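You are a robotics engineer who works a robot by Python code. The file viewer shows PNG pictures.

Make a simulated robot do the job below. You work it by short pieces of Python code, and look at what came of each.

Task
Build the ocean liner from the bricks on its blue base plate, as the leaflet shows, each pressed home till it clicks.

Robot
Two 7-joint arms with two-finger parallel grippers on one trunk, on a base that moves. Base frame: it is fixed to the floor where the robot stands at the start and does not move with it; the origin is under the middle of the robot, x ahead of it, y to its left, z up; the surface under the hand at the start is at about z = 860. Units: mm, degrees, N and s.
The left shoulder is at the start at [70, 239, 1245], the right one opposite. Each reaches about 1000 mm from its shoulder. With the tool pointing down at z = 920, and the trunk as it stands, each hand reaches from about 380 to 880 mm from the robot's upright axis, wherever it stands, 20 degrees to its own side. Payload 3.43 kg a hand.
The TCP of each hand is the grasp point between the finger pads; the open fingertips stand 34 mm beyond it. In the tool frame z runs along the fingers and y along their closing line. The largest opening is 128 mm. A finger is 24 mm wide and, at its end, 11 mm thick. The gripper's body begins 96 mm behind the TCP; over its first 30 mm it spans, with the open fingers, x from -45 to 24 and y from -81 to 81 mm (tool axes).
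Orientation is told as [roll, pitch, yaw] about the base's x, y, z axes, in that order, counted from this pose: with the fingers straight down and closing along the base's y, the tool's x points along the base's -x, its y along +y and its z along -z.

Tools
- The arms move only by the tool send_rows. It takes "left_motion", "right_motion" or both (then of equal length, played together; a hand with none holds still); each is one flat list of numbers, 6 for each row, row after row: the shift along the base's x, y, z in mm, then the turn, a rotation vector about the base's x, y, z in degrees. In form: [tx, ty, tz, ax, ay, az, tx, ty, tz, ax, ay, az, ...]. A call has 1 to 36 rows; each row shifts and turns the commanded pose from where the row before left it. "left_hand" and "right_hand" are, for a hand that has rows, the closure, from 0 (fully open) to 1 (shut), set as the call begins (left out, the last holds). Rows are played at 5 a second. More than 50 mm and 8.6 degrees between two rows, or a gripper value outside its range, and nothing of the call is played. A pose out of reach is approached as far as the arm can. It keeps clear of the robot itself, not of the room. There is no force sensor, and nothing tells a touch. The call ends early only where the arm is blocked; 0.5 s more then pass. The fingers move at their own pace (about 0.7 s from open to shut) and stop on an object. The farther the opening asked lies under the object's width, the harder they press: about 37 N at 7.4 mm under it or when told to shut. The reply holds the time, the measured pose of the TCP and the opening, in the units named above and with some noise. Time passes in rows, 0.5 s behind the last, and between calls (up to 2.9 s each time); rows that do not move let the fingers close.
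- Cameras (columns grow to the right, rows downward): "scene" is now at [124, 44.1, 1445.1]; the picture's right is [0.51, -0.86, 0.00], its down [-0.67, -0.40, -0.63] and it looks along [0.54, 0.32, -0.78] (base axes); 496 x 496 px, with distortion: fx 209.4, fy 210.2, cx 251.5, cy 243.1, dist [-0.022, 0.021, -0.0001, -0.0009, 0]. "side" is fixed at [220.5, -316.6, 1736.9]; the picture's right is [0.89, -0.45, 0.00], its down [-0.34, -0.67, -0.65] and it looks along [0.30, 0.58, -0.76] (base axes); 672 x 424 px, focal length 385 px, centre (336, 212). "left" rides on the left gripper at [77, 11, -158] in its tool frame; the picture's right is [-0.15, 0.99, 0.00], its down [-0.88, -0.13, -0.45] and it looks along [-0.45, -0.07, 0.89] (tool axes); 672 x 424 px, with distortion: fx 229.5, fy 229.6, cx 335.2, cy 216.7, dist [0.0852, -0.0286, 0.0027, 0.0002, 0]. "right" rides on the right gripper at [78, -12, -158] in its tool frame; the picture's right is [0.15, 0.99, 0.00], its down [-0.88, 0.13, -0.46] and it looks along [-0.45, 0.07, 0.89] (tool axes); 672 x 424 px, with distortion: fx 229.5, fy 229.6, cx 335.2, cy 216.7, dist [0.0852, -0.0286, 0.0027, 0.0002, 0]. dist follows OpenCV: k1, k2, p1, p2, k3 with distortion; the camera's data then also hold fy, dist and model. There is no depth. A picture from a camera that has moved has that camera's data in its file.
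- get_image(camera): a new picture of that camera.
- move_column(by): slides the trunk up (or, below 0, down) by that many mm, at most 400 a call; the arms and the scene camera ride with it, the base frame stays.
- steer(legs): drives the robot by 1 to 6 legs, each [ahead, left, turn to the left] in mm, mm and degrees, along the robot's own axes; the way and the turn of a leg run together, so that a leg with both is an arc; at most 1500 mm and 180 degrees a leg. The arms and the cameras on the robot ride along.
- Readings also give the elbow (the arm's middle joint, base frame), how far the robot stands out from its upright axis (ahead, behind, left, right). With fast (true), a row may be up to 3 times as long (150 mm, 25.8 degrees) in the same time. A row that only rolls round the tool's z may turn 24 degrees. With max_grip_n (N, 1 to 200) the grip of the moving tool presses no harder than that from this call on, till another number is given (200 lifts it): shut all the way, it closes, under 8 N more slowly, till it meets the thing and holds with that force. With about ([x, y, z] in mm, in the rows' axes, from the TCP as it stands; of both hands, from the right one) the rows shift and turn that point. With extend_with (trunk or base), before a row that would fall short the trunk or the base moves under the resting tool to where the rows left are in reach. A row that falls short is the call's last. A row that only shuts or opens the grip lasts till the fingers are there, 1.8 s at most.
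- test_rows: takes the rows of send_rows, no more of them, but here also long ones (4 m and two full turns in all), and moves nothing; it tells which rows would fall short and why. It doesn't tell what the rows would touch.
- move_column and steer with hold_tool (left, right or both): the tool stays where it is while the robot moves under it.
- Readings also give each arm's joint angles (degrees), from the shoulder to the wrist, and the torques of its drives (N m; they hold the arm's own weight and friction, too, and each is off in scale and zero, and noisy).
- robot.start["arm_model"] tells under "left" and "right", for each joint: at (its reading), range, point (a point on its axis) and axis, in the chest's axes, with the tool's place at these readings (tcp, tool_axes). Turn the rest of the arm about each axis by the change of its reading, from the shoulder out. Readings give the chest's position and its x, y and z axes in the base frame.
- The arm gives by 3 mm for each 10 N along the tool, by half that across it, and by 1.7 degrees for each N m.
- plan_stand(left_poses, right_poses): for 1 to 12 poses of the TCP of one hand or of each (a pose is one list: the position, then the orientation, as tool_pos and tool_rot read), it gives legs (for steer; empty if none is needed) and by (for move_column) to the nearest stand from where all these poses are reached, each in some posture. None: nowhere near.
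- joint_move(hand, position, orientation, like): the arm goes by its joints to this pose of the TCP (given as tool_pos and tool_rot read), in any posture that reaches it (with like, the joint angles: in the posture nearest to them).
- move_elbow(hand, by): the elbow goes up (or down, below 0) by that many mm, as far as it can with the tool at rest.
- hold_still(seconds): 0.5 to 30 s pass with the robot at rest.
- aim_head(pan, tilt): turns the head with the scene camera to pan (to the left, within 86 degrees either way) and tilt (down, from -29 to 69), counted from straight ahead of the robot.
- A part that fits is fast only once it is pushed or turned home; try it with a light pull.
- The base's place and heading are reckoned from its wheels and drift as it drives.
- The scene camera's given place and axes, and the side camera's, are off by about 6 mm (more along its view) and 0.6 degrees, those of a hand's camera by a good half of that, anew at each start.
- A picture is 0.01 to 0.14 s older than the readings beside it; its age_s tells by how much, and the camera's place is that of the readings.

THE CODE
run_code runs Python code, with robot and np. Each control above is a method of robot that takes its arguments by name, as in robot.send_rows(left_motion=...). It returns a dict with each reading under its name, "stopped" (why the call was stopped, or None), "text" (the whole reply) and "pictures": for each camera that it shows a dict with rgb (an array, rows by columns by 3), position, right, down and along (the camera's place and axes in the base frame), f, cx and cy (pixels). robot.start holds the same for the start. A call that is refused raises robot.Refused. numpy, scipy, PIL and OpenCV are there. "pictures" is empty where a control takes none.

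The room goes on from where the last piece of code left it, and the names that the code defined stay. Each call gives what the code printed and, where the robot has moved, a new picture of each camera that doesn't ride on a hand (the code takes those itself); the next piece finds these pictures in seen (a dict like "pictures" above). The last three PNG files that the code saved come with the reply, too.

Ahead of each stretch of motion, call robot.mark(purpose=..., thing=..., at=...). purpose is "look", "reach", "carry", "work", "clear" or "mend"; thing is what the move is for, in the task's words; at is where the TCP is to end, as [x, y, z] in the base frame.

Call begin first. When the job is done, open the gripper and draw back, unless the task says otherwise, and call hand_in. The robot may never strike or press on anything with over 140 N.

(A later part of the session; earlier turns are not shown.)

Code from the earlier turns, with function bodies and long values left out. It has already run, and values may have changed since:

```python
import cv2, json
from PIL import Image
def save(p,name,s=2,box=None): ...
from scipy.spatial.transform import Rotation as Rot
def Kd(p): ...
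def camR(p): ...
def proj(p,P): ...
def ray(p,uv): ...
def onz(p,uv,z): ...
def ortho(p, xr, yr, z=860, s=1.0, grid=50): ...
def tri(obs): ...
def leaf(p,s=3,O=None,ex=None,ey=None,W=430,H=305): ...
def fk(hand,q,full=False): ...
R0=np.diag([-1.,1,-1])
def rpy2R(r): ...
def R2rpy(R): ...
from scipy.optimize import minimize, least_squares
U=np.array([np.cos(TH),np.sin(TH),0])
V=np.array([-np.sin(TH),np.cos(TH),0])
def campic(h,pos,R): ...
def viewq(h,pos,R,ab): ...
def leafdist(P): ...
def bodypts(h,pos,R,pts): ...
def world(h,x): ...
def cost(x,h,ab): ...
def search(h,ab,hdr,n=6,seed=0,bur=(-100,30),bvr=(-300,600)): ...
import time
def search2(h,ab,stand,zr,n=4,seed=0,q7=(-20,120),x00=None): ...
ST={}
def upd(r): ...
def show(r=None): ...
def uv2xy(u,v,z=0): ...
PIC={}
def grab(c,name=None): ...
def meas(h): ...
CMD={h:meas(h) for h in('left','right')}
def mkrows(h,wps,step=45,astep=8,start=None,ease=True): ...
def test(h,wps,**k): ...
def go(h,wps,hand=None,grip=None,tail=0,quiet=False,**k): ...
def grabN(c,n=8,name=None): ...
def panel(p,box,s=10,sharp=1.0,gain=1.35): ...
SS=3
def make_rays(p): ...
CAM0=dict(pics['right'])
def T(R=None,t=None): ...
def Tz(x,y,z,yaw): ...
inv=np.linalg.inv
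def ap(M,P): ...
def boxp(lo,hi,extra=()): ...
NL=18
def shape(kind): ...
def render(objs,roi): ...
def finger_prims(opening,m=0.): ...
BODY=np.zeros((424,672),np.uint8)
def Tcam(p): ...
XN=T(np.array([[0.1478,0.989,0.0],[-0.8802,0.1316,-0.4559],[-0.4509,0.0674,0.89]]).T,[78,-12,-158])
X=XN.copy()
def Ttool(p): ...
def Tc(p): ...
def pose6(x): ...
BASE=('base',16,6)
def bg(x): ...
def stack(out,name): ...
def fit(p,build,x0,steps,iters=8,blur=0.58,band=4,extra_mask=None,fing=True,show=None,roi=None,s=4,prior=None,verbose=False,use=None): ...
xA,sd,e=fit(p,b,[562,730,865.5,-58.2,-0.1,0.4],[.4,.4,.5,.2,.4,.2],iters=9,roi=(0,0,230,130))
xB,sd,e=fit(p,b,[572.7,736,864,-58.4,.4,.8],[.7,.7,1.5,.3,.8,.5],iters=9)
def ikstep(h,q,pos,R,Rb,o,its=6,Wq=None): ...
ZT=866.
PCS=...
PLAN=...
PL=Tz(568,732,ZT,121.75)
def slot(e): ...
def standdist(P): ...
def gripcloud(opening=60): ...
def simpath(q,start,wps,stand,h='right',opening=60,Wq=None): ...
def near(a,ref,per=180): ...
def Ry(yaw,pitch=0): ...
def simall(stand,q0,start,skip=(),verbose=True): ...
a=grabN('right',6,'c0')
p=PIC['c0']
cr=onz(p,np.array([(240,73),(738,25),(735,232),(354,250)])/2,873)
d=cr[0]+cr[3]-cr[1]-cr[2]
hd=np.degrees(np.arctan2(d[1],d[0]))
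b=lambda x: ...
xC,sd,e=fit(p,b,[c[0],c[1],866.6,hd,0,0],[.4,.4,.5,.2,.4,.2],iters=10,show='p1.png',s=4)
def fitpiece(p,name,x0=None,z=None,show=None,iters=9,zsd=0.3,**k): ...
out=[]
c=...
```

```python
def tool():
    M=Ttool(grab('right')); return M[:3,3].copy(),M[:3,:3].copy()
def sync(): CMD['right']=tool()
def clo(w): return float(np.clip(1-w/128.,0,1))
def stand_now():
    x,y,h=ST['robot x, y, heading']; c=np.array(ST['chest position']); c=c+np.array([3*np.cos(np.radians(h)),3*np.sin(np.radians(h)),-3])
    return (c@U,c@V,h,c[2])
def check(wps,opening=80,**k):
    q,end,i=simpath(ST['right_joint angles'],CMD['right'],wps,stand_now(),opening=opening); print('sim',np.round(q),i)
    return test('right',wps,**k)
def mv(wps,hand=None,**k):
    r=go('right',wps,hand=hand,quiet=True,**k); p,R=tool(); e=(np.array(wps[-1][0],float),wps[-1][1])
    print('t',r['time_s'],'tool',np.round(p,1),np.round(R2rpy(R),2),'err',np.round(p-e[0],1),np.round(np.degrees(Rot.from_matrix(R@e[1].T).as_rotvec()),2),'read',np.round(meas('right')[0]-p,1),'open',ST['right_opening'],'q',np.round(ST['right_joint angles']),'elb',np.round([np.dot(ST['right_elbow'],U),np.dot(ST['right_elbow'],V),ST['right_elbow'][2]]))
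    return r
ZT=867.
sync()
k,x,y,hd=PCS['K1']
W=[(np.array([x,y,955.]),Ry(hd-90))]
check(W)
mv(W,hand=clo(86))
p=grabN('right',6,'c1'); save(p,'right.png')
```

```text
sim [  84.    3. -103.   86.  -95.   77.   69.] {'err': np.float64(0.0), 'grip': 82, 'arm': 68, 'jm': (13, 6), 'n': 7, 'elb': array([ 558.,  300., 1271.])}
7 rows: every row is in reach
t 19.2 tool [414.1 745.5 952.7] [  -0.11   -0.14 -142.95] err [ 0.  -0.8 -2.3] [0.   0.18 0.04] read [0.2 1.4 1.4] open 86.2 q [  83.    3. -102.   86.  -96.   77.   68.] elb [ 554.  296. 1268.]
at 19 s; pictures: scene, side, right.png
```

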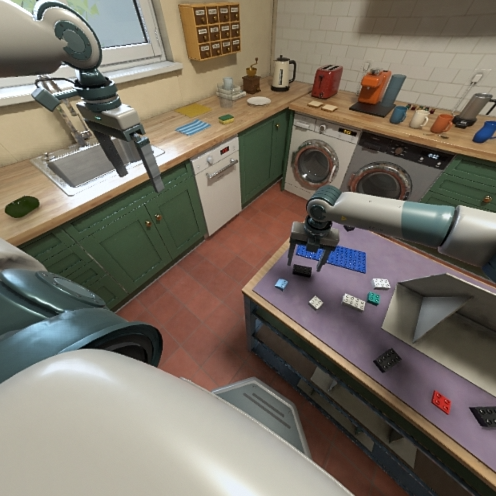

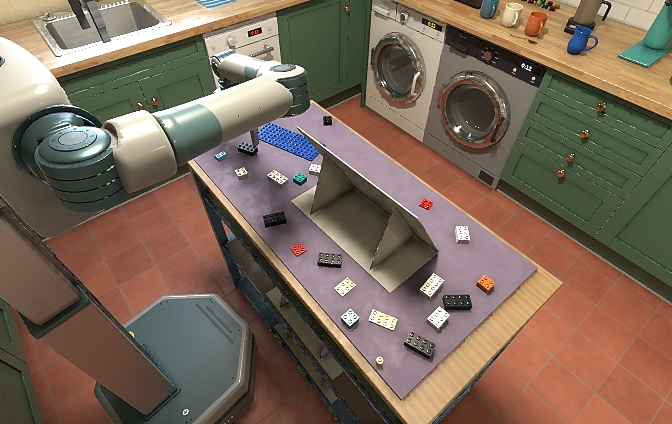

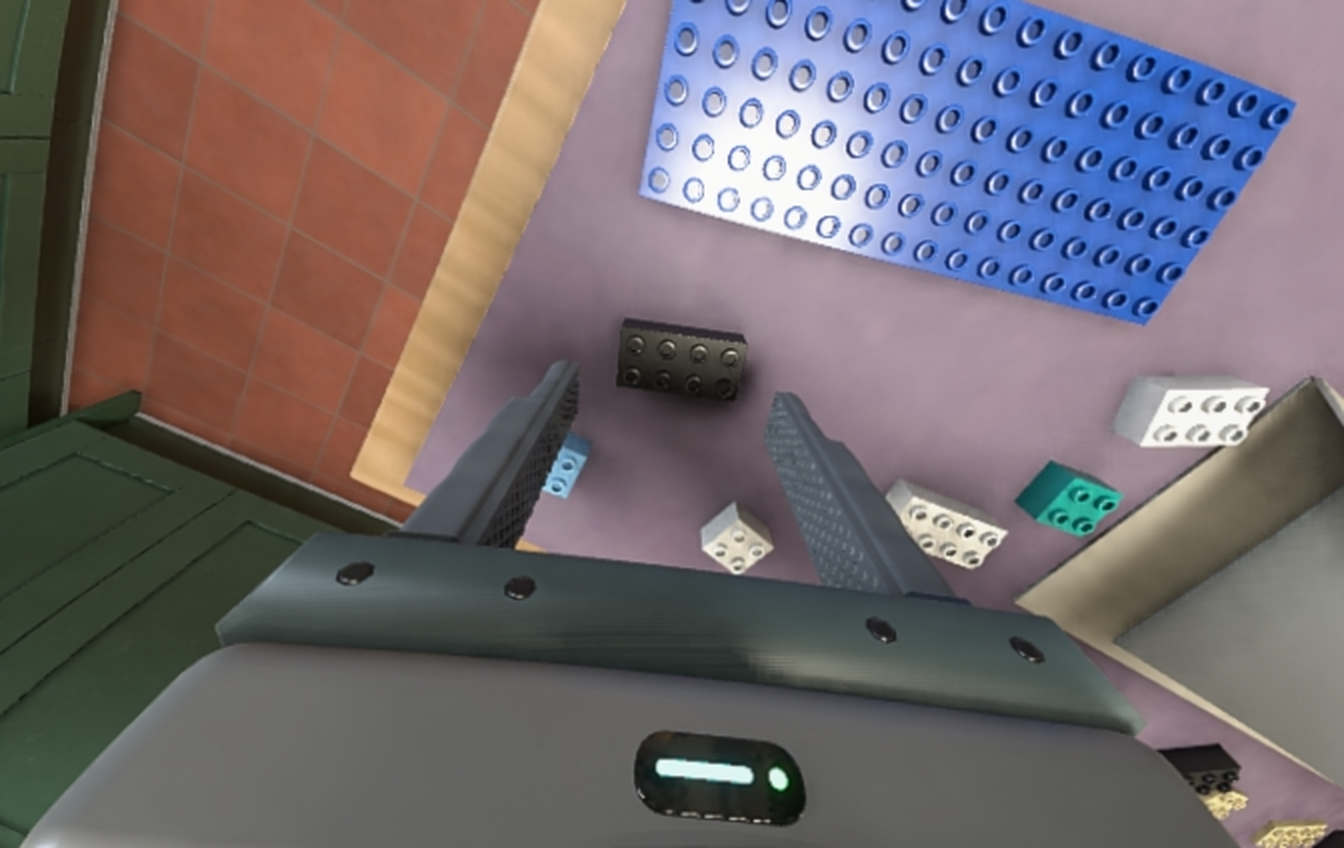

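```python
p=PIC['c1']
xD,sd,e=fit(p,b,xC,[.4,.4,.5,.2,.4,.2],iters=10,show='p1.png',s=3); print(xC,xD,sd,e)
out=[]
xx=fitpiece(p,'K1',z=867,zsd=3,show=out,s=5)
for n in ['Wa','Ga','W2']: fitpiece(p,n,z=867,zsd=3,show=out,s=4)
stack(out,'p2.png')
def zoom(p,box,s=8,gam=0.6,pts=None,grid=5):
    im=p.get('f32',p['rgb'].astype(np.float32))[box[1]:box[3],box[0]:box[2]]
    im=cv2.resize(im,None,fx=s,fy=s,interpolation=cv2.INTER_CUBIC); im=np.ascontiguousarray((255*(np.clip(im,0,255)/255)**gam).astype(np.uint8))
    if grid:
        for x in range(-(-box[0]//grid)*grid,box[2],grid):
            c=int((x-box[0]+.5)*s); cv2.line(im,(c,0),(c,6),(255,255,0),1)
            if x%(2*grid)==0: cv2.putText(im,str(x),(c-12,18),0,0.4,(255,255,0),1)
        for y in range(-(-box[1]//grid)*grid,box[3],grid):
            c=int((y-box[1]+.5)*s); cv2.line(im,(0,c),(6,c),(255,255,0),1)
            if y%(2*grid)==0: cv2.putText(im,str(y),(8,c+4),0,0.4,(255,255,0),1)
    if pts is not None:
        for u,v in pts:
            if np.isfinite(u): cv2.circle(im,(int((u-box[0]+.5)*s),int((v-box[1]+.5)*s)),2,(255,0,0),-1)
    return im
def tips(w): return proj(CAM0,ap(inv(X),[[sx*12,sy*(w/2+t),34] for sx in(1,-1) for sy in(1,-1) for t in(0,11)]))
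rows_=[]
for q,w,b1,b2 in [(PIC['r1'],128.1,(215,165,285,225),(390,188,460,248)),(PIC['c1'],86.2,(240,168,310,228),(368,185,438,245))]:
    rows_.append(np.concatenate([zoom(q,b1,9,pts=tips(w)),zoom(q,b2,9,pts=tips(w))],1))
stack(rows_,'p3.png')
```

```text
[564.16  730.156 868.132 121.712   0.09   -0.006] [566.513 728.942 865.283 121.766  -0.017   0.307] [0.022 0.016 0.05  0.008 0.036 0.022] 42.34420531227578
K1 [418.745 744.609 866.672 -52.356] [0.113 0.107 0.455 0.098] 22.7
Wa [588.542 537.437 866.102 -43.127] [0.108 0.241 0.201 0.069] 22.7
Ga [521.709 521.5   864.011  24.757] [0.082 0.398 0.33  0.143] 16.8
W2 [361.746 633.059 865.946   2.941] [0.193 0.3   0.403 0.165] 15.4
at 19 s; pictures: p1.png, p2.png, p3.png
```

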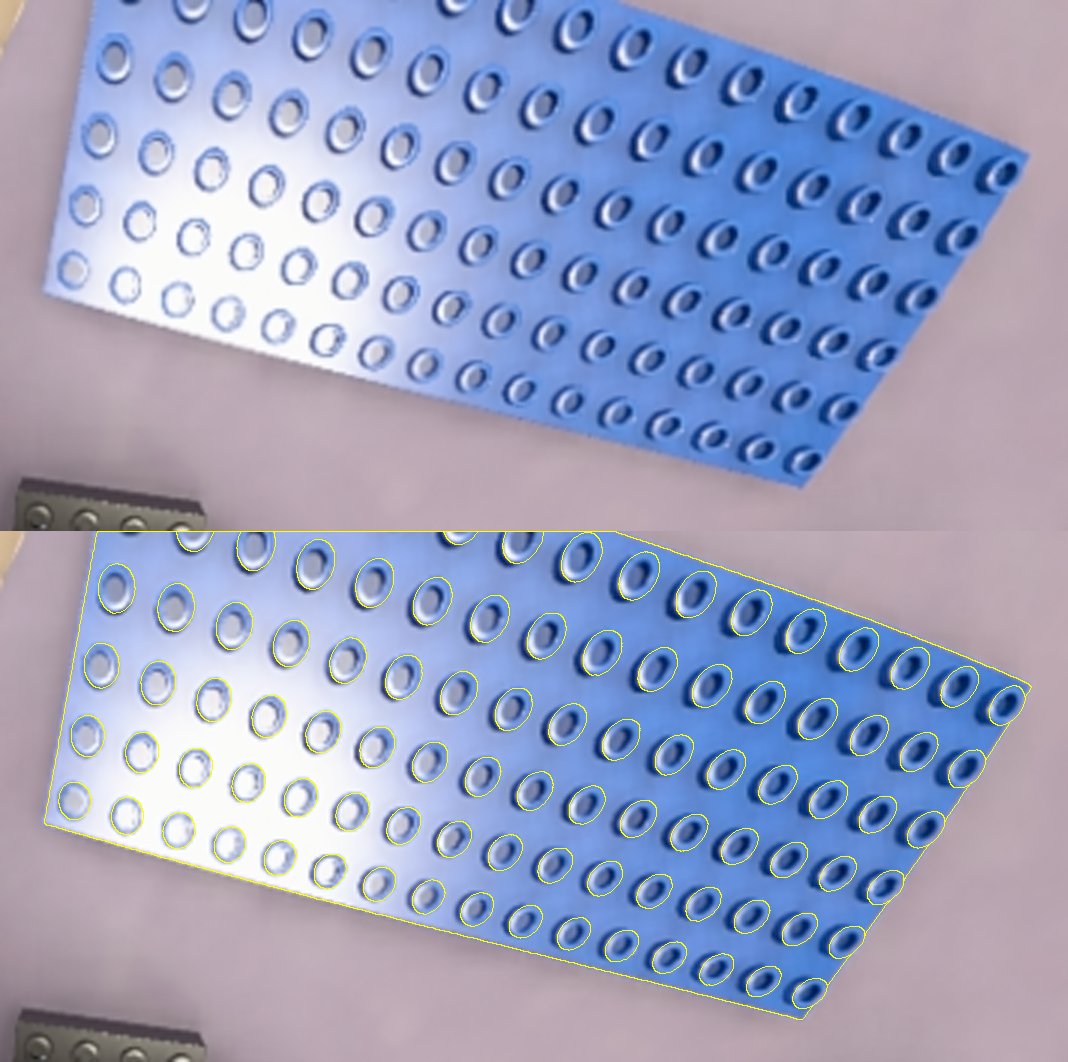

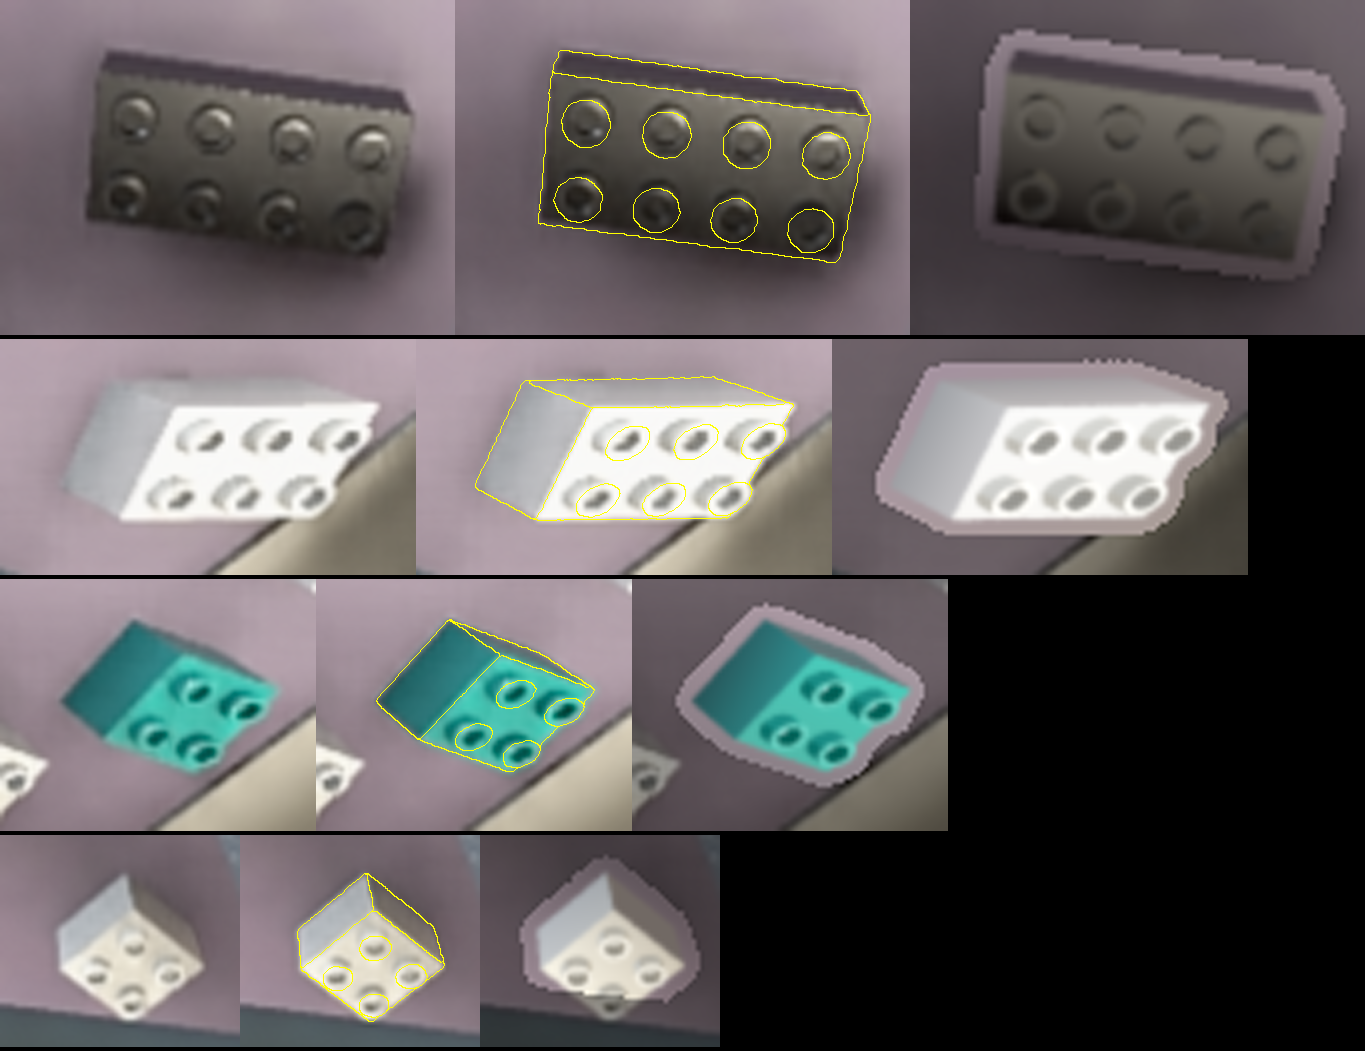

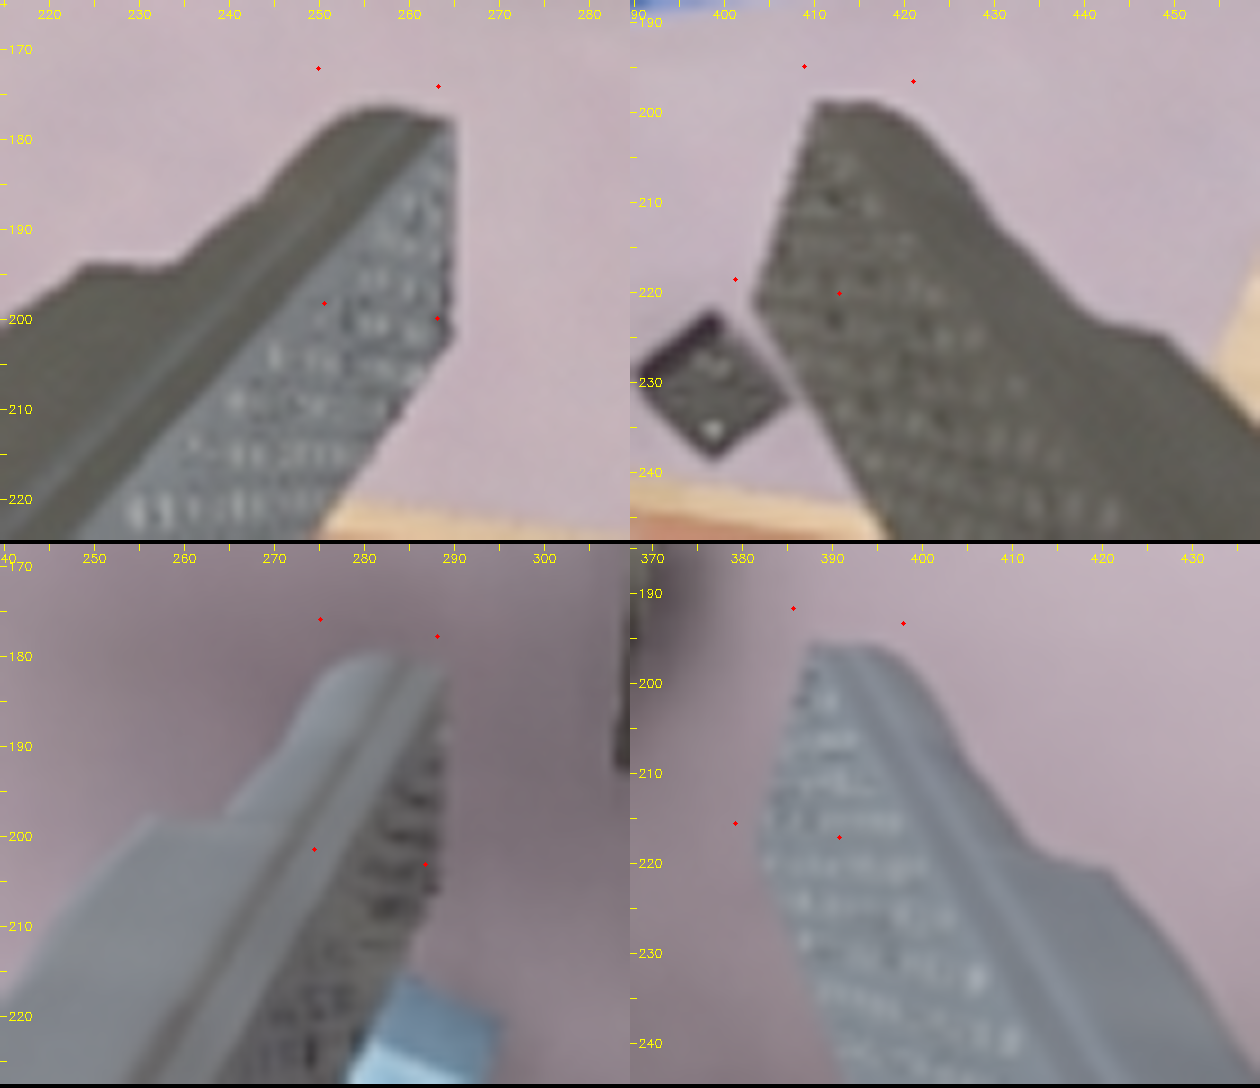

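```python
TIPS=[(128.1,-1,1,(265.0,177.7)),(128.1,-1,-1,(264.8,202.2)),(128.1,1,1,(410.0,198.6)),(128.1,1,-1,(403.0,221.2)),
      (86.2,-1,1,(289.3,181.2)),(86.2,-1,-1,(288.3,205.7)),(86.2,1,1,(387.5,195.5)),(86.2,1,-1,(381.5,218.5))]
OBS=[]   # name, epoch, plate in the camera, weight
def addobs(name,ep,x6,w=1.):
    OBS.append((name,ep,inv(Tc(PIC[name]))@pose6(x6),w))
xA2=xA.copy(); xA2[3]+=180; xA2[4:]*=-1; xB2=xB.copy(); xB2[3]+=180; xB2[4:]*=-1
addobs('leafA2',1,xA2,0.7); addobs('r1',1,xB2,0.4); addobs('c0',2,xC); addobs('c1',2,xD)
def calib(verbose=True,fixs=True):
    eps=sorted(set(o[1] for o in OBS))
    def mk(v): return T(Rot.from_rotvec(np.radians(v[3:6])).as_matrix()@XN[:3,:3],XN[:3,3]+v[:3])
    def res(v,pr=False):
        Xc=mk(v); r=[v[:3]/2.5,v[3:6]/0.35,[(v[6]-12)/0.7,(v[7]-1)/(1e-4 if fixs else 0.01)]]
        for w,sy,sx,uv in TIPS:
            d=proj(CAM0,ap(inv(Xc),[sx*v[6],sy*w/2,34]))-uv; r.append(d/0.4)
            if pr: print('tip',np.round(d,2))
        for name,ep,M,wt in OBS:
            M=M.copy(); M[:3,3]*=v[7]; Pm=Ttool(PIC[name])@Xc@M; k=9+3*eps.index(ep)
            D=Tz(v[k],v[k+1],v[8],v[k+2]); dp=Pm[:3,3]-D[:3,3]; dr=np.degrees(Rot.from_matrix(Pm[:3,:3]@D[:3,:3].T).as_rotvec())
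            r+=[dp/1.0*wt,dr/0.15*wt]
            if pr: print(name,np.round(dp,2),np.round(dr,2))
        return np.concatenate(r)
    v0=np.r_[np.zeros(6),12,1,867,np.tile([565,730,121.7],len(eps))]
    s=least_squares(res,v0)
    if verbose: res(s.x,True); print(np.round(s.x,3))
    return mk(s.x),s.x
Xc,v=calib()
```

```text
tip [-0.02  0.18]
tip [-0.01  0.36]
tip [ 0.36 -0.14]
tip [ 0.   -0.02]
tip [0.48 0.29]
tip [0.03 0.02]
tip [-0.34 -0.23]
tip [-0.56 -0.3 ]
leafA2 [-1.31 -0.42  0.89] [0.14 0.09 0.03]
r1 [ 4.02  1.27 -2.92] [ 0.64  0.52 -0.08]
c0 [-0.87  0.51  1.19] [ 0.12 -0.01 -0.06]
c1 [ 0.87 -0.51 -1.16] [-0.04 -0.19  0.06]
[  1.785  -1.127   1.049   0.162   0.14    0.059  11.574   1.    865.143 566.564 731.394 121.682 566.374 732.236 121.649]
at 19 s; pictures: none, as the robot has not moved
```

```python
X=Xc.copy(); ZT=865.2
PL=Tz(566.4,732.2,ZT,121.65)
def rel(M,p):
    """waypoint (in commanded terms) that brings the tool, as seen in picture p, to M"""
    Mt=Ttool(p); c=p['cmd']; return (c[0]+M[:3,3]-Mt[:3,3], M[:3,:3]@Mt[:3,:3].T@c[1])
def snap(name,n=5):
    p=grabN('right',n,name); p['cmd']=(CMD['right'][0].copy(),CMD['right'][1].copy()); p['t']=ST['time_s']; p['tau']=ST['right_joint torques']; p['q']=ST['right_joint angles']; return p
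PIC['c1']['cmd']=CMD['right']
p=PIC['c1']
zloc=(Tc(p)@OBS[-1][2])[2,3]; print(zloc)
xx=fitpiece(p,'K1',z=zloc,zsd=0.5)
M=T(Ry(xx[3]-90),[xx[0],xx[1],zloc+34+8])
w=rel(M,p); print(w[0],R2rpy(w[1]))
mv([(w[0]+[0,0,25],w[1]),w],step=30)
p=snap('g1'); out=[]
xx=fitpiece(p,'K1',xx[[0,1,3]],z=zloc,zsd=3,show=out,s=4); stack(out,'p2.png'); save(p,'right.png')
B=inv(Ttool(p))@Tz(*xx); print('brick in tool',B[:3,3],np.degrees(np.arctan2(B[1,0],B[0,0])))
```

```text
863.9845970998027
K1 [417.917 746.075 863.906 -55.502] [0.134 0.13  0.407 0.193] 26.5
[417.88  746.862 908.319] [   0.109    0.138 -145.538]
t 20.1 tool [418.1 745.7 905.6] [  -0.14    0.14 -145.55] err [ 0.2 -1.2 -2.7] [ 0.2   0.14 -0.01] read [ 0.8  1.5 -0.2] open 86.2 q [  80.    3. -104.   83.  -99.   74.   69.] elb [ 547.  305. 1242.]
K1 [418.434 746.976 865.09  -52.654] [0.093 0.09  0.297 0.103] 24.9
brick in tool [ 0.922 -0.749 40.5  ] 87.10657817896552
at 20 s; pictures: scene, side, p2.png, right.png
```

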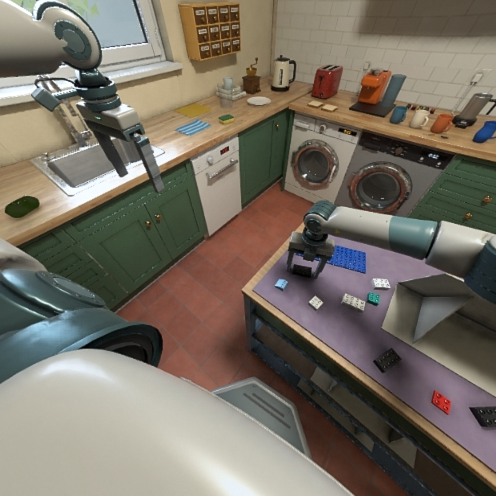

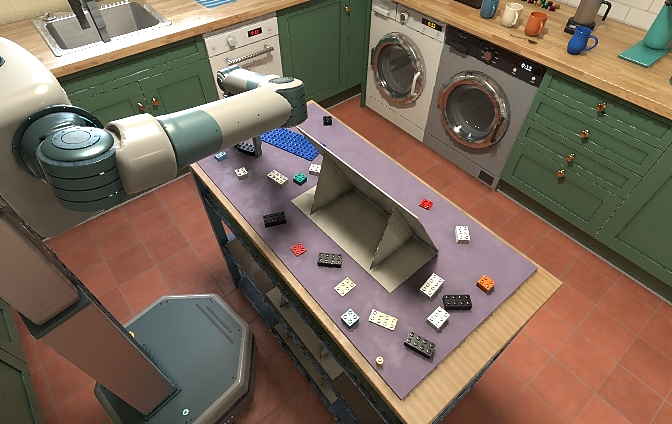

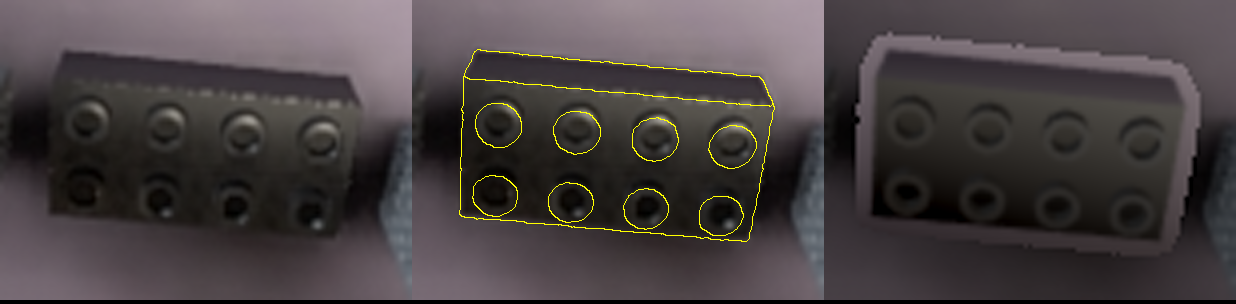

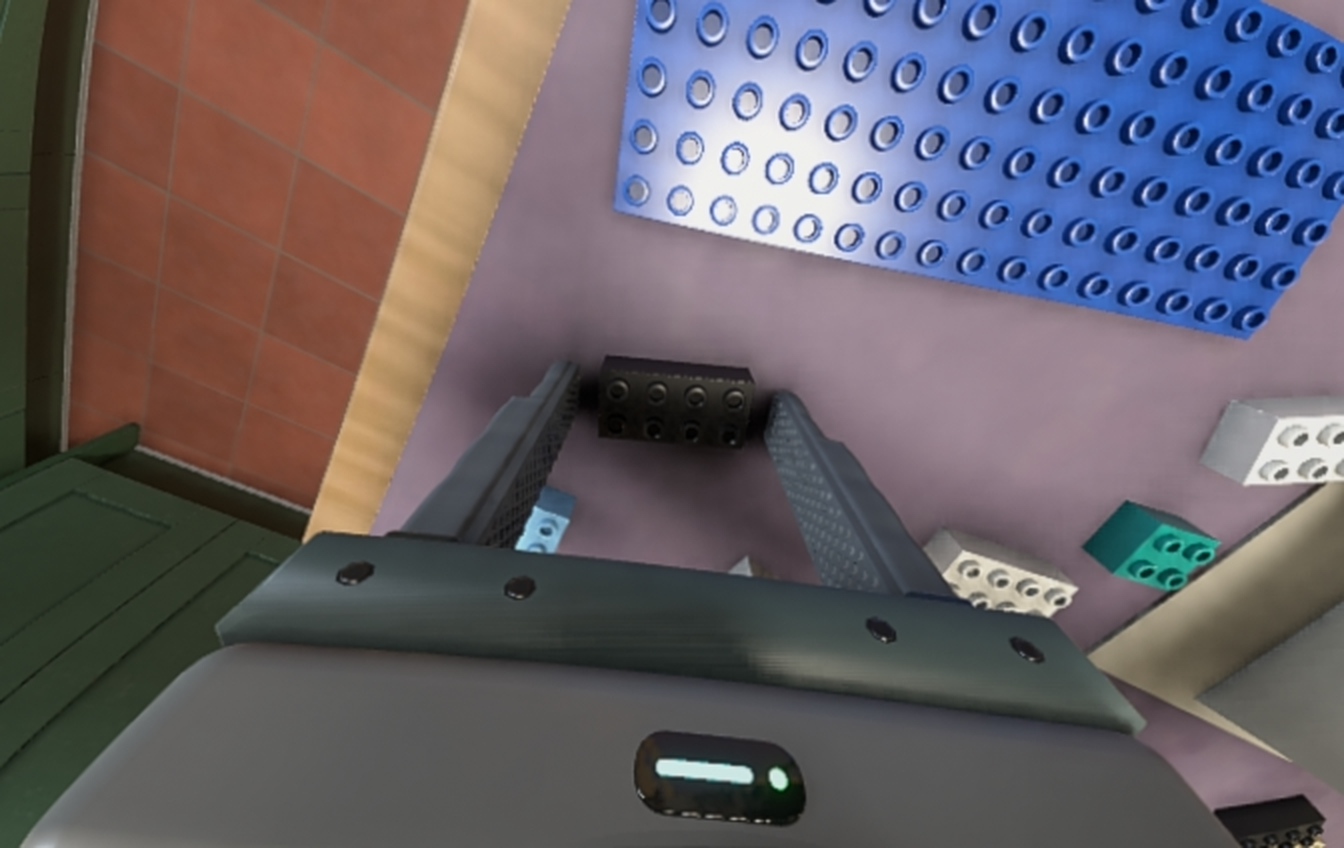

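```python
M=T(Ry(xx[3]-90),[xx[0],xx[1],xx[2]+34+7.5]); w=rel(M,p)
mv([w],hand=1.0,tail=2)
p=snap('h1'); out=[]
# held brick: pose in the tool frame; x6 = x,y,z,yaw,roll,pitch about an upright frame that rides with the tool
FL=T(R0)    # upright frame -> tool
def heldT(x): return FL@pose6(x)
def fitheld(p,kind,x0,show=None,prior=(3,0.5,1.5,0.5,0.3,1.0),**k):
    xx,sd,e=fit(p,lambda x:[(kind,inv(X)@heldT(x),0)],x0,[.3,.3,.5,.6 if kind[0]!='round' else 1e-3,1,1.5],prior=prior,show=show,fing=k.pop('fing',0.01),**k)
    print('held',xx,sd,round(e,1)); return xx
hx=fitheld(p,PCS['K1'][0],[0,0,-41.5,90,0,0],show=out,s=5,iters=4); hx=fitheld(p,PCS['K1'][0],hx,show=out,s=5,iters=8)
stack(out,'p2.png'); Image.fromarray(zoom(p,(260,150,420,250),8)).save('p1.png')
print(ST['right_joint torques'])
```

```text
t 21.1 tool [417.9 748.4 907.1] [   0.11   -0.05 -142.74] err [-0.4  0.3 -2.2] [ 0.08  0.12 -0.1 ] read [ 0.   0.2 -0.5] open 63.0 q [  80.    2. -104.   82.  -99.   74.   66.] elb [ 548.  306. 1242.]
held [ -0.111   0.186 -42.443  91.001  -0.584  -0.358] [0.106 0.132 0.274 0.155 0.204 0.371] 18.3
held [  0.412   0.544 -43.95   91.328  -0.738  -1.   ] [0.111 0.142 0.28  0.165 0.195 0.398] 18.2
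[28.9, -2.02, 13.62, 1.66, 0.03, -0.04, 0.49]
at 21 s; pictures: scene, side, p2.png, p1.png
```

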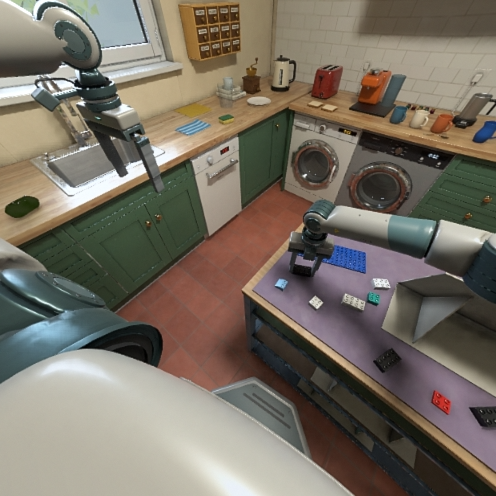

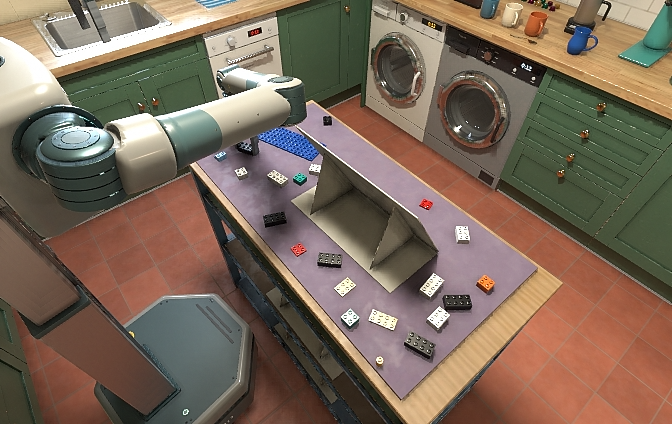

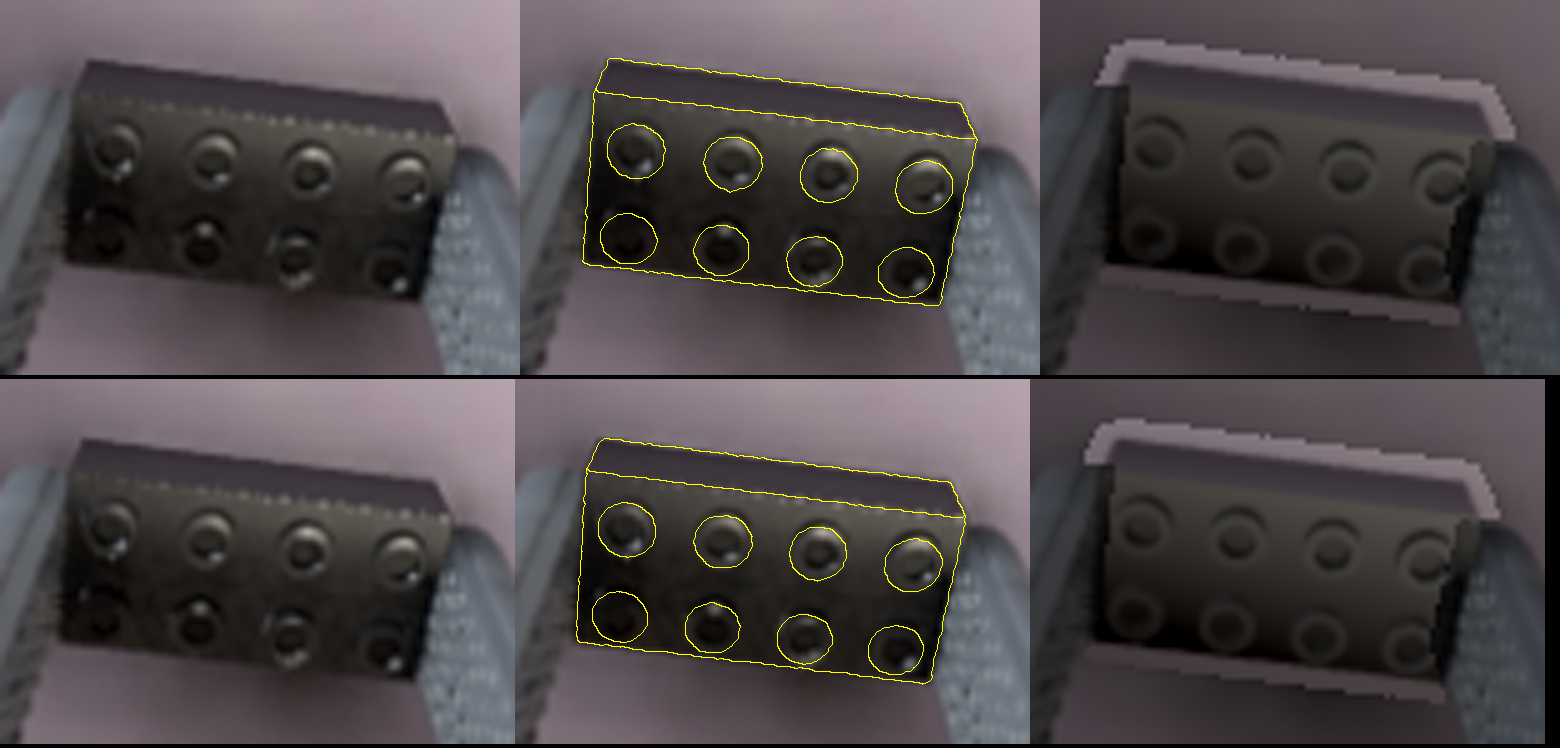

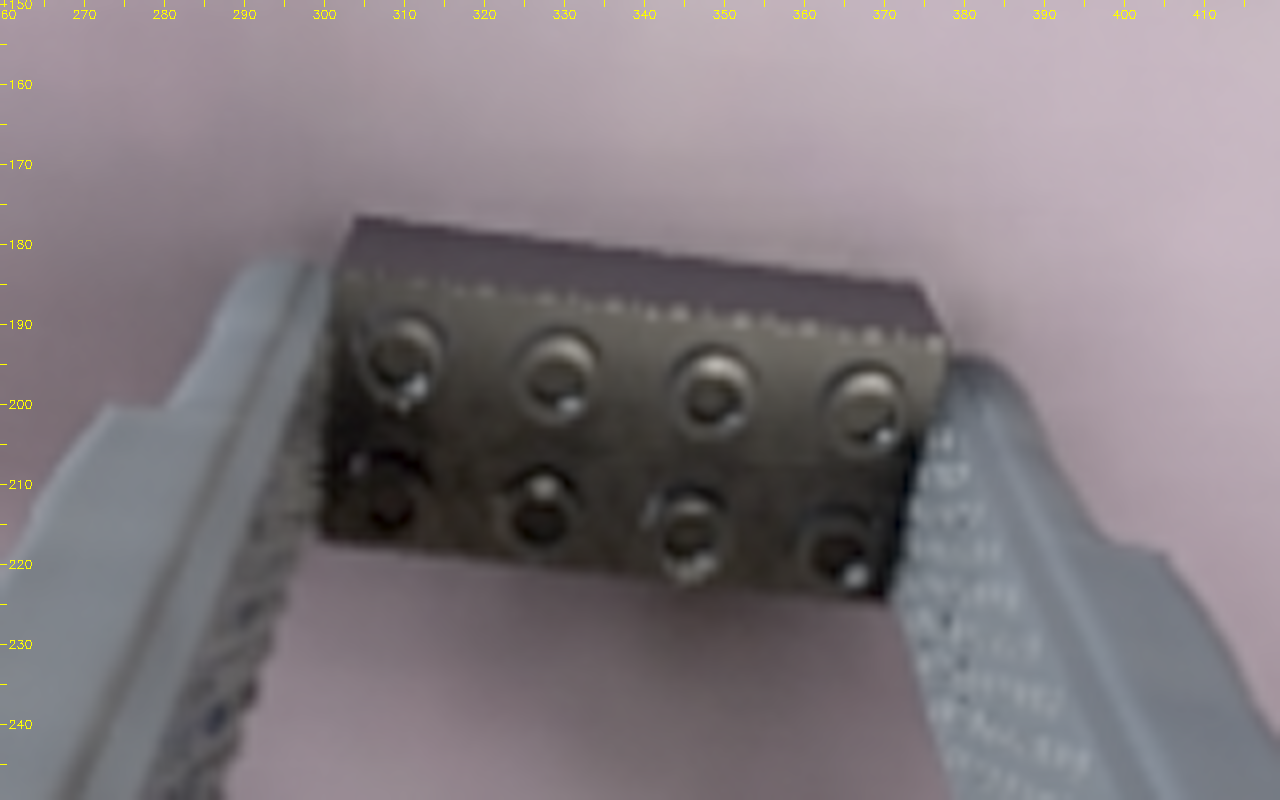

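```python
def fit(p,build,x0,steps,iters=8,blur=0.58,band=4,extra_mask=None,fing=True,show=None,roi=None,s=4,prior=None,verbose=False,use=None,hp=4.,xp=None,coarse=True,occl=()):
    """build(x) -> [(kind or prims, T object->camera, colour group)]; occl: things that are only masked out"""
    img=p.get('f32',p['rgb'].astype(np.float32)); x=np.array(x0,float); steps=np.array(steps,float); n=len(x); xp=np.array(x0 if xp is None else xp,float)
    def objs(x): return [(shape(k) if isinstance(k,tuple) else k,M,1+g*NL) for k,M,g in build(x)]
    ob=objs(x)
    if roi is None:
        l=render([o for o in ob if use is None or (o[2]-1)//NL in use],(0,0,672,424))[::SS,::SS]>0; ys,xs=np.nonzero(l&(BODY==0))
        roi=(max(xs.min()-12,0),max(ys.min()-12,0),min(xs.max()+13,672),min(ys.max()+13,424))
    x0_,y0_,x1_,y1_=roi; I=img[y0_:y1_,x0_:x1_]; H,W=I.shape[:2]
    free=BODY[y0_:y1_,x0_:x1_]==0
    if fing:
        f=render([(finger_prims(p['opening'],1.0 if fing is True else fing),inv(X),1)],roi)[1::SS,1::SS]>0
        free&=cv2.dilate(f.astype(np.uint8),np.ones((3,3)))==0
    if len(occl):
        f=render([(shape(k),M,1) for k,M in occl],roi)[1::SS,1::SS]>0
        free&=cv2.dilate(f.astype(np.uint8),np.ones((7,7)))==0
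    if extra_mask is not None: free&=extra_mask[y0_:y1_,x0_:x1_]==0
    pix=(np.arange(H*SS)//SS)[:,None]*W+(np.arange(W*SS)//SS)[None,:]
    gx,gy=np.meshgrid(np.linspace(-1,1,W,dtype=np.float32),np.linspace(-1,1,H,dtype=np.float32))
    B=np.diag(steps); sd=0*x
    for it in range(iters):
        xb=0. if it>=2 or iters<5 or not coarse else (1.3 if it==0 else 0.8)
        It=cv2.GaussianBlur(I,(0,0),xb) if xb else I
        bl=lambda a:cv2.GaussianBlur(a,(0,0),float(np.hypot(blur,xb)),borderType=cv2.BORDER_REPLICATE)
        lab=render(objs(x),roi); nl=1+NL*(1+max(o[2] for o in ob)//NL)
        inside=(lab>0) if use is None else ((lab>0)&np.isin((lab-1)//NL,use))
        m=(cv2.dilate(inside[1::SS,1::SS].astype(np.uint8),cv2.getStructuringElement(cv2.MORPH_ELLIPSE,(2*band+1,2*band+1)))>0)&free
        mf=m.astype(np.float32); den=cv2.GaussianBlur(mf,(0,0),hp)+1e-6
        def HP(a):
            out=[]
            for k in range(0,a.shape[2],256):
                c=a[...,k:k+256]; out.append((c-0.9*cv2.GaussianBlur(c*mf[...,None],(0,0),hp).reshape(c.shape)/den[...,None])[m])
            return np.concatenate(out,1).astype(np.float64)
        ids=np.nonzero(np.bincount(lab.ravel(),minlength=nl))[0]; mp=np.zeros(nl,int); mp[ids]=np.arange(len(ids))
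        cov=(np.bincount((pix*len(ids)+mp[lab]).ravel(),minlength=H*W*len(ids)).reshape(H,W,-1)/SS**2).astype(np.float32)
        cov=bl(cov).reshape(H,W,-1); C=cov[m]; area=C.sum(0); big=np.nonzero(area>150)[0]
        mx=(C[:,big]*gx[m][:,None]).sum(0)/area[big]; my=(C[:,big]*gy[m][:,None]).sum(0)/area[big]
        A=HP(np.concatenate([cov,cov[...,big]*(gx[...,None]-mx),cov[...,big]*(gy[...,None]-my)],2))
        mean=It[m].mean(0); y=HP(It-mean); w=np.ones(len(y)); lam=0.1*np.eye(A.shape[1])
        for k in range(3):
            Aw=A*w[:,None]; col=np.linalg.solve(Aw.T@A+lam,Aw.T@y)
            res=y-A@col; e=np.linalg.norm(res,axis=1); sc=max(np.median(e)*2.5,12)*(3 if it<iters//3 and coarse else 1); w=1/(1+(e/sc)**2)
        tab=np.zeros((nl,9),np.float32); tab[ids,:3]=col[:len(ids)]; nb=len(big)
        cx_=col[len(ids):len(ids)+nb];cy_=col[len(ids)+nb:]
        tab[ids[big],3:6]=cx_;tab[ids[big],6:9]=cy_;tab[ids[big],:3]-=cx_*mx[:,None]+cy_*my[:,None]
        def synth(l):
            ch=[cv2.resize(np.take(np.ascontiguousarray(tab[:,k:k+3]),l,axis=0),(W,H),interpolation=cv2.INTER_AREA) for k in(0,3,6)]
            return bl(ch[0]+ch[1]*gx[...,None]+ch[2]*gy[...,None])
        if it==iters-1: break
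        fresh=it<4 or it%2==0
        if fresh:
            J=[(synth(render(objs(x+B[:,k]),roi))-synth(render(objs(x-B[:,k]),roi)))/2 for k in range(n)]; Bj=B.copy()
        Jm=np.stack([HP(j) for j in J],-1)
        Aw=A*w[:,None]; Pj=np.linalg.solve(Aw.T@A+lam,Aw.T@Jm.reshape(len(y),-1))
        Jm=Jm-(A@Pj).reshape(Jm.shape)
        Jf=Jm.reshape(-1,n); wf=np.repeat(w,3); H0=(Jf*wf[:,None]).T@Jf; g=(Jf*wf[:,None]).T@res.ravel()
        s2=np.sum(wf*res.ravel()**2)/wf.sum()*15; Hs=H0.copy()
        if prior is not None:
            Pw=np.diag(s2/np.array(prior,float)**2); Hs=Hs+Bj.T@Pw@Bj; g=g-Bj.T@Pw@(x-xp)
        Hs=Hs+1e-6*np.trace(H0)*np.eye(n)
        dx=np.linalg.solve(Hs,g)*1.2; dx/=max(1,np.abs(dx).max()/5)
        x=x+Bj@dx; sd=np.sqrt(np.diag(Bj@inv(Hs)@Bj.T)*s2)
        if fresh and it in(0,2):
            ev,Vv=np.linalg.eigh(H0); tgt=np.median(np.diag(H0)); B=Bj@Vv*np.clip(np.sqrt(tgt/np.maximum(ev,1e-9)),0.5,2 if it else 2.5)
        if verbose: print(it,np.round(x,2),round(float(np.sqrt(np.mean(e**2))),1))
    if show is not None:
        g_=lambda a:(255*(np.clip(a,0,255)/255)**0.7).astype(np.uint8)
        up=lambda a:cv2.resize(a,(W*s,H*s),interpolation=cv2.INTER_CUBIC)
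        a1=g_(up(I)); a2=a1.copy(); lu=cv2.resize(lab.astype(np.float32),(W*s,H*s),interpolation=cv2.INTER_NEAREST_EXACT).astype(int)
        loc=(lu-1)%NL; lu=np.where((lu>0)&(loc>=7)&(loc<=10),lu-loc+0,np.where((lu>0)&(loc>=11),lu-loc+6,lu))
        lu=cv2.medianBlur((lu%251).astype(np.uint8),5)
        ed=(lu!=np.roll(lu,1,0))|(lu!=np.roll(lu,1,1)); fr=cv2.resize(free.astype(np.uint8),(W*s,H*s),interpolation=cv2.INTER_NEAREST)>0
        a2[ed&fr]=(255,255,0); a2[ed&~fr]=(255,80,80)
        out=np.concatenate([a1,a2],1) if W<170 else a2
        if isinstance(show,list): show.append(out)
        else: Image.fromarray(out).save(show)
    return x,sd,float(np.sqrt(np.mean(e**2)))
def x6(M): 
    r=Rot.from_matrix(M[:3,:3]).as_euler('xyz',degrees=True); return np.r_[M[:3,3],r[2],r[0],r[1]]
PLACED=[]   # plan entries that are on the plate
def fitplate(p,x0=None,held=None,show=None,iters=8,s=3,prior=(9,9,9,2,.4,.4),**k):
    x0=x6(PL) if x0 is None else x0; Ci=inv(Tc(p))
    def bld(x):
        M=Ci@pose6(x); return [(BASE,M,0)]+[(PCS[e[0]][0],M@slot(e),1+i) for i,e in enumerate(PLACED)]
    xx,sd,e=fit(p,bld,x0,[.35,.35,.4,.2,.4,.2],iters=iters,show=show,s=s,prior=prior,xp=np.r_[x0[:4],0,0],occl=[] if held is None else [(held[0],inv(X)@heldT(held[1]))],**k)
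    print('plate',xx,sd,round(e,1)); return xx
t0=time.time(); OBS=OBS[:2]
for n in ['c0','c1','g1','h1']:
    xx=fitplate(PIC[n],show='p1.png'); addobs(n,2,xx)
print(time.time()-t0)
Xc,v=calib()
p=PIC['h1']; zb=xx[2]-Ttool(p)[2,3]; print('brick underside in tool',zb)
out=[]; hx=fitheld(p,PCS['K1'][0],[0,0,zb,91,0,0],prior=(3,1,0.3,2,0.3,0.5),show=out,s=5,iters=10); stack(out,'p2.png')
```

```text
plate [565.408 732.757 866.185 121.574  -0.066  -0.152] [0.034 0.019 0.067 0.01  0.034 0.024] 17.1
plate [567.131 731.825 864.294 121.728  -0.101   0.07 ] [0.016 0.012 0.038 0.006 0.025 0.016] 25.1
plate [566.26  731.243 864.89  121.652  -0.105   0.001] [0.013 0.01  0.027 0.005 0.019 0.013] 24.6
plate [566.405 731.935 865.568 121.63   -0.073   0.178] [0.013 0.01  0.026 0.005 0.018 0.012] 25.6
46.0588276386261
tip [-0.03  0.19]
tip [-0.01  0.37]
tip [ 0.36 -0.15]
tip [ 0.01 -0.03]
tip [0.47 0.3 ]
tip [0.03 0.03]
tip [-0.35 -0.24]
tip [-0.55 -0.31]
leafA2 [-1.35 -0.4   0.9 ] [0.14 0.11 0.03]
r1 [ 4.15  1.22 -2.99] [ 0.64  0.49 -0.08]
c0 [-0.9   0.85  1.02] [ 0.16  0.05 -0.08]
c1 [ 0.82 -0.13 -0.95] [-0.01 -0.1   0.08]
g1 [-0.03 -0.71 -0.35] [ 0.05 -0.06  0.01]
h1 [ 0.11 -0.02  0.33] [-0.12 -0.13 -0.01]
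[  1.867  -1.048   1.078   0.177   0.117   0.076  11.576   1.    865.172 566.647 731.399 121.662 566.287 731.903 121.628]
brick underside in tool -41.51997280071714
held [ -0.286   0.232 -41.831  91.258  -0.75    0.079] [0.073 0.103 0.19  0.117 0.15  0.278] 12.9
at 21 s; pictures: p1.png, p2.png
```

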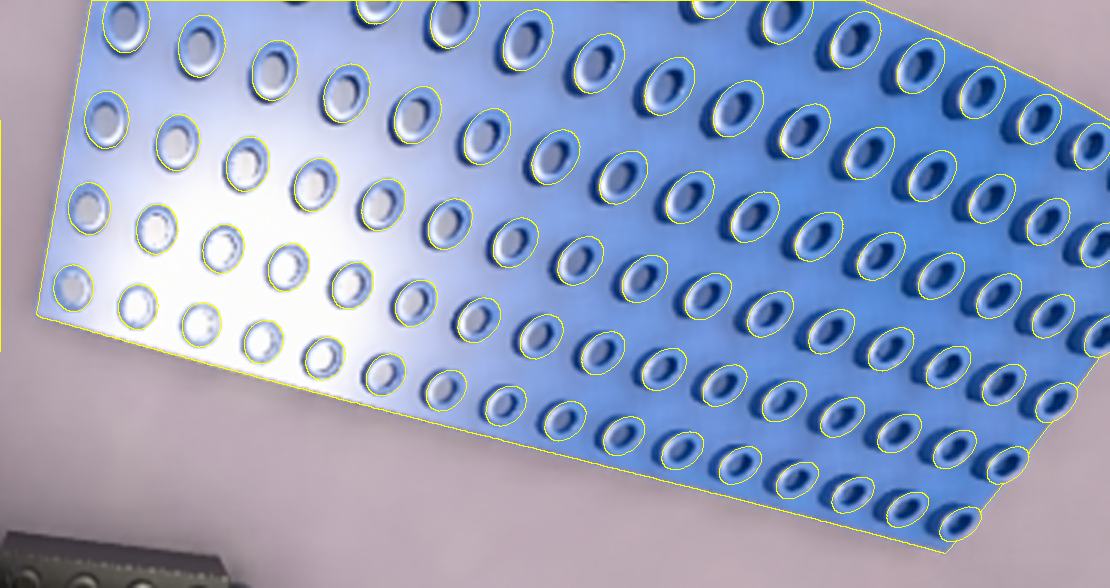

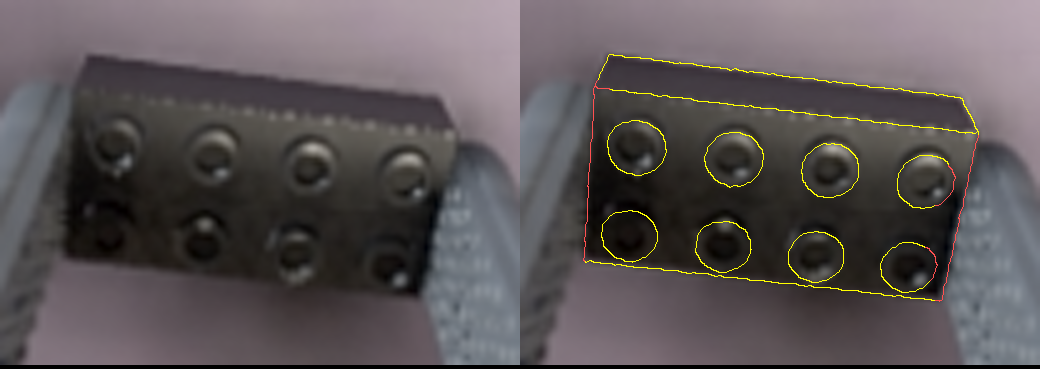

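```python
PL=Tz(566.3,731.9,865.2,121.63); ZT=865.2
BIAS=np.array([-0.2,-0.3,-2.3])    # seen minus commanded
def toolfor(e,hx,PLm,up=0,yawref=None):
    """tool pose that puts the held piece on its slot, 'up' above the seat"""
    best=None
    sym={'slope':[0],'round':[0]}.get(PCS[e[0]][0][0],[0,90,180,270] if PCS[e[0]][0][1]==PCS[e[0]][0][2] else [0,180])
    for a in sym:
        M=PLm@slot(e)@Tz(0,0,up,a)@inv(heldT(hx)); d=abs((R2rpy(M[:3,:3])[2]-yawref+180)%360-180)
        if best is None or d<best[0]: best=(d,M)
    return best[1]
e=PLAN[0]; hx0=hx.copy(); hx0[4:]=0
M=toolfor(e,hx0,PL,9.5,-148); print(M[:3,3],R2rpy(M[:3,:3]))
robot.mark(purpose='carry',thing='first black 2x4 brick (step 2)',at=list(np.round(M[:3,3]-[0,0,9.5])))
c=CMD['right']; tgt=M[:3,3]-BIAS
W=[(c[0]+[0,0,28],c[1]),(c[0]*0.75+tgt*0.25+[0,0,42],c[1]),(tgt+[0,0,22],M[:3,:3]),(tgt,M[:3,:3])]
check(W,opening=64); mv(W,step=35)
p=snap('a1'); save(p,'right.png')
out=[]; hx=fitheld(p,PCS['K1'][0],hx0,prior=(1,1,0.3,2,0.3,1),show=out,s=5,iters=8)
xx=fitplate(p,held=(PCS['K1'][0],hx),show=out); stack(out,'p1.png'); addobs('a1',2,xx)
def report(p,e,hx,xx):
    D=inv(pose6(xx)@slot(e))@Ttool(p)@heldT(hx); r=x6(D); r[3]=(r[3]+45)%90-45
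    print('piece against its seat: dx,dy,dz,yaw,roll,pitch',np.round(r,2)); return r
report(p,e,hx,xx)
```

```text
[560.704 709.941 922.931] [   0.       0.    -149.628]
sim [  81.    7. -101.   66.  -93.   75.   51.] {'err': np.float64(0.0), 'grip': 127, 'arm': 35, 'jm': (25, 2), 'n': 6, 'elb': array([ 558.,  271., 1249.])}
6 rows: every row is in reach
t 23.0 tool [559.1 711.2 925.1] [  -0.13    0.01 -149.25] err [-1.8  1.  -0.2] [0.12 0.06 0.38] read [ 1.2  0.5 -0.5] open 63.0 q [  81.    7. -101.   66.  -94.   75.   50.] elb [ 552.  270. 1250.]
held [ -0.64    0.487 -41.84   91.466   0.022  -0.519] [0.109 0.177 0.2   0.196 0.173 0.42 ] 11.7
plate [565.264 732.989 865.802 121.728  -0.095  -0.186] [0.016 0.016 0.028 0.009 0.05  0.025] 26.1
piece against its seat: dx,dy,dz,yaw,roll,pitch [ 0.38 -0.03 11.09  0.49 -0.06 -0.57]
at 23 s; pictures: scene, side, right.png, p1.png
```

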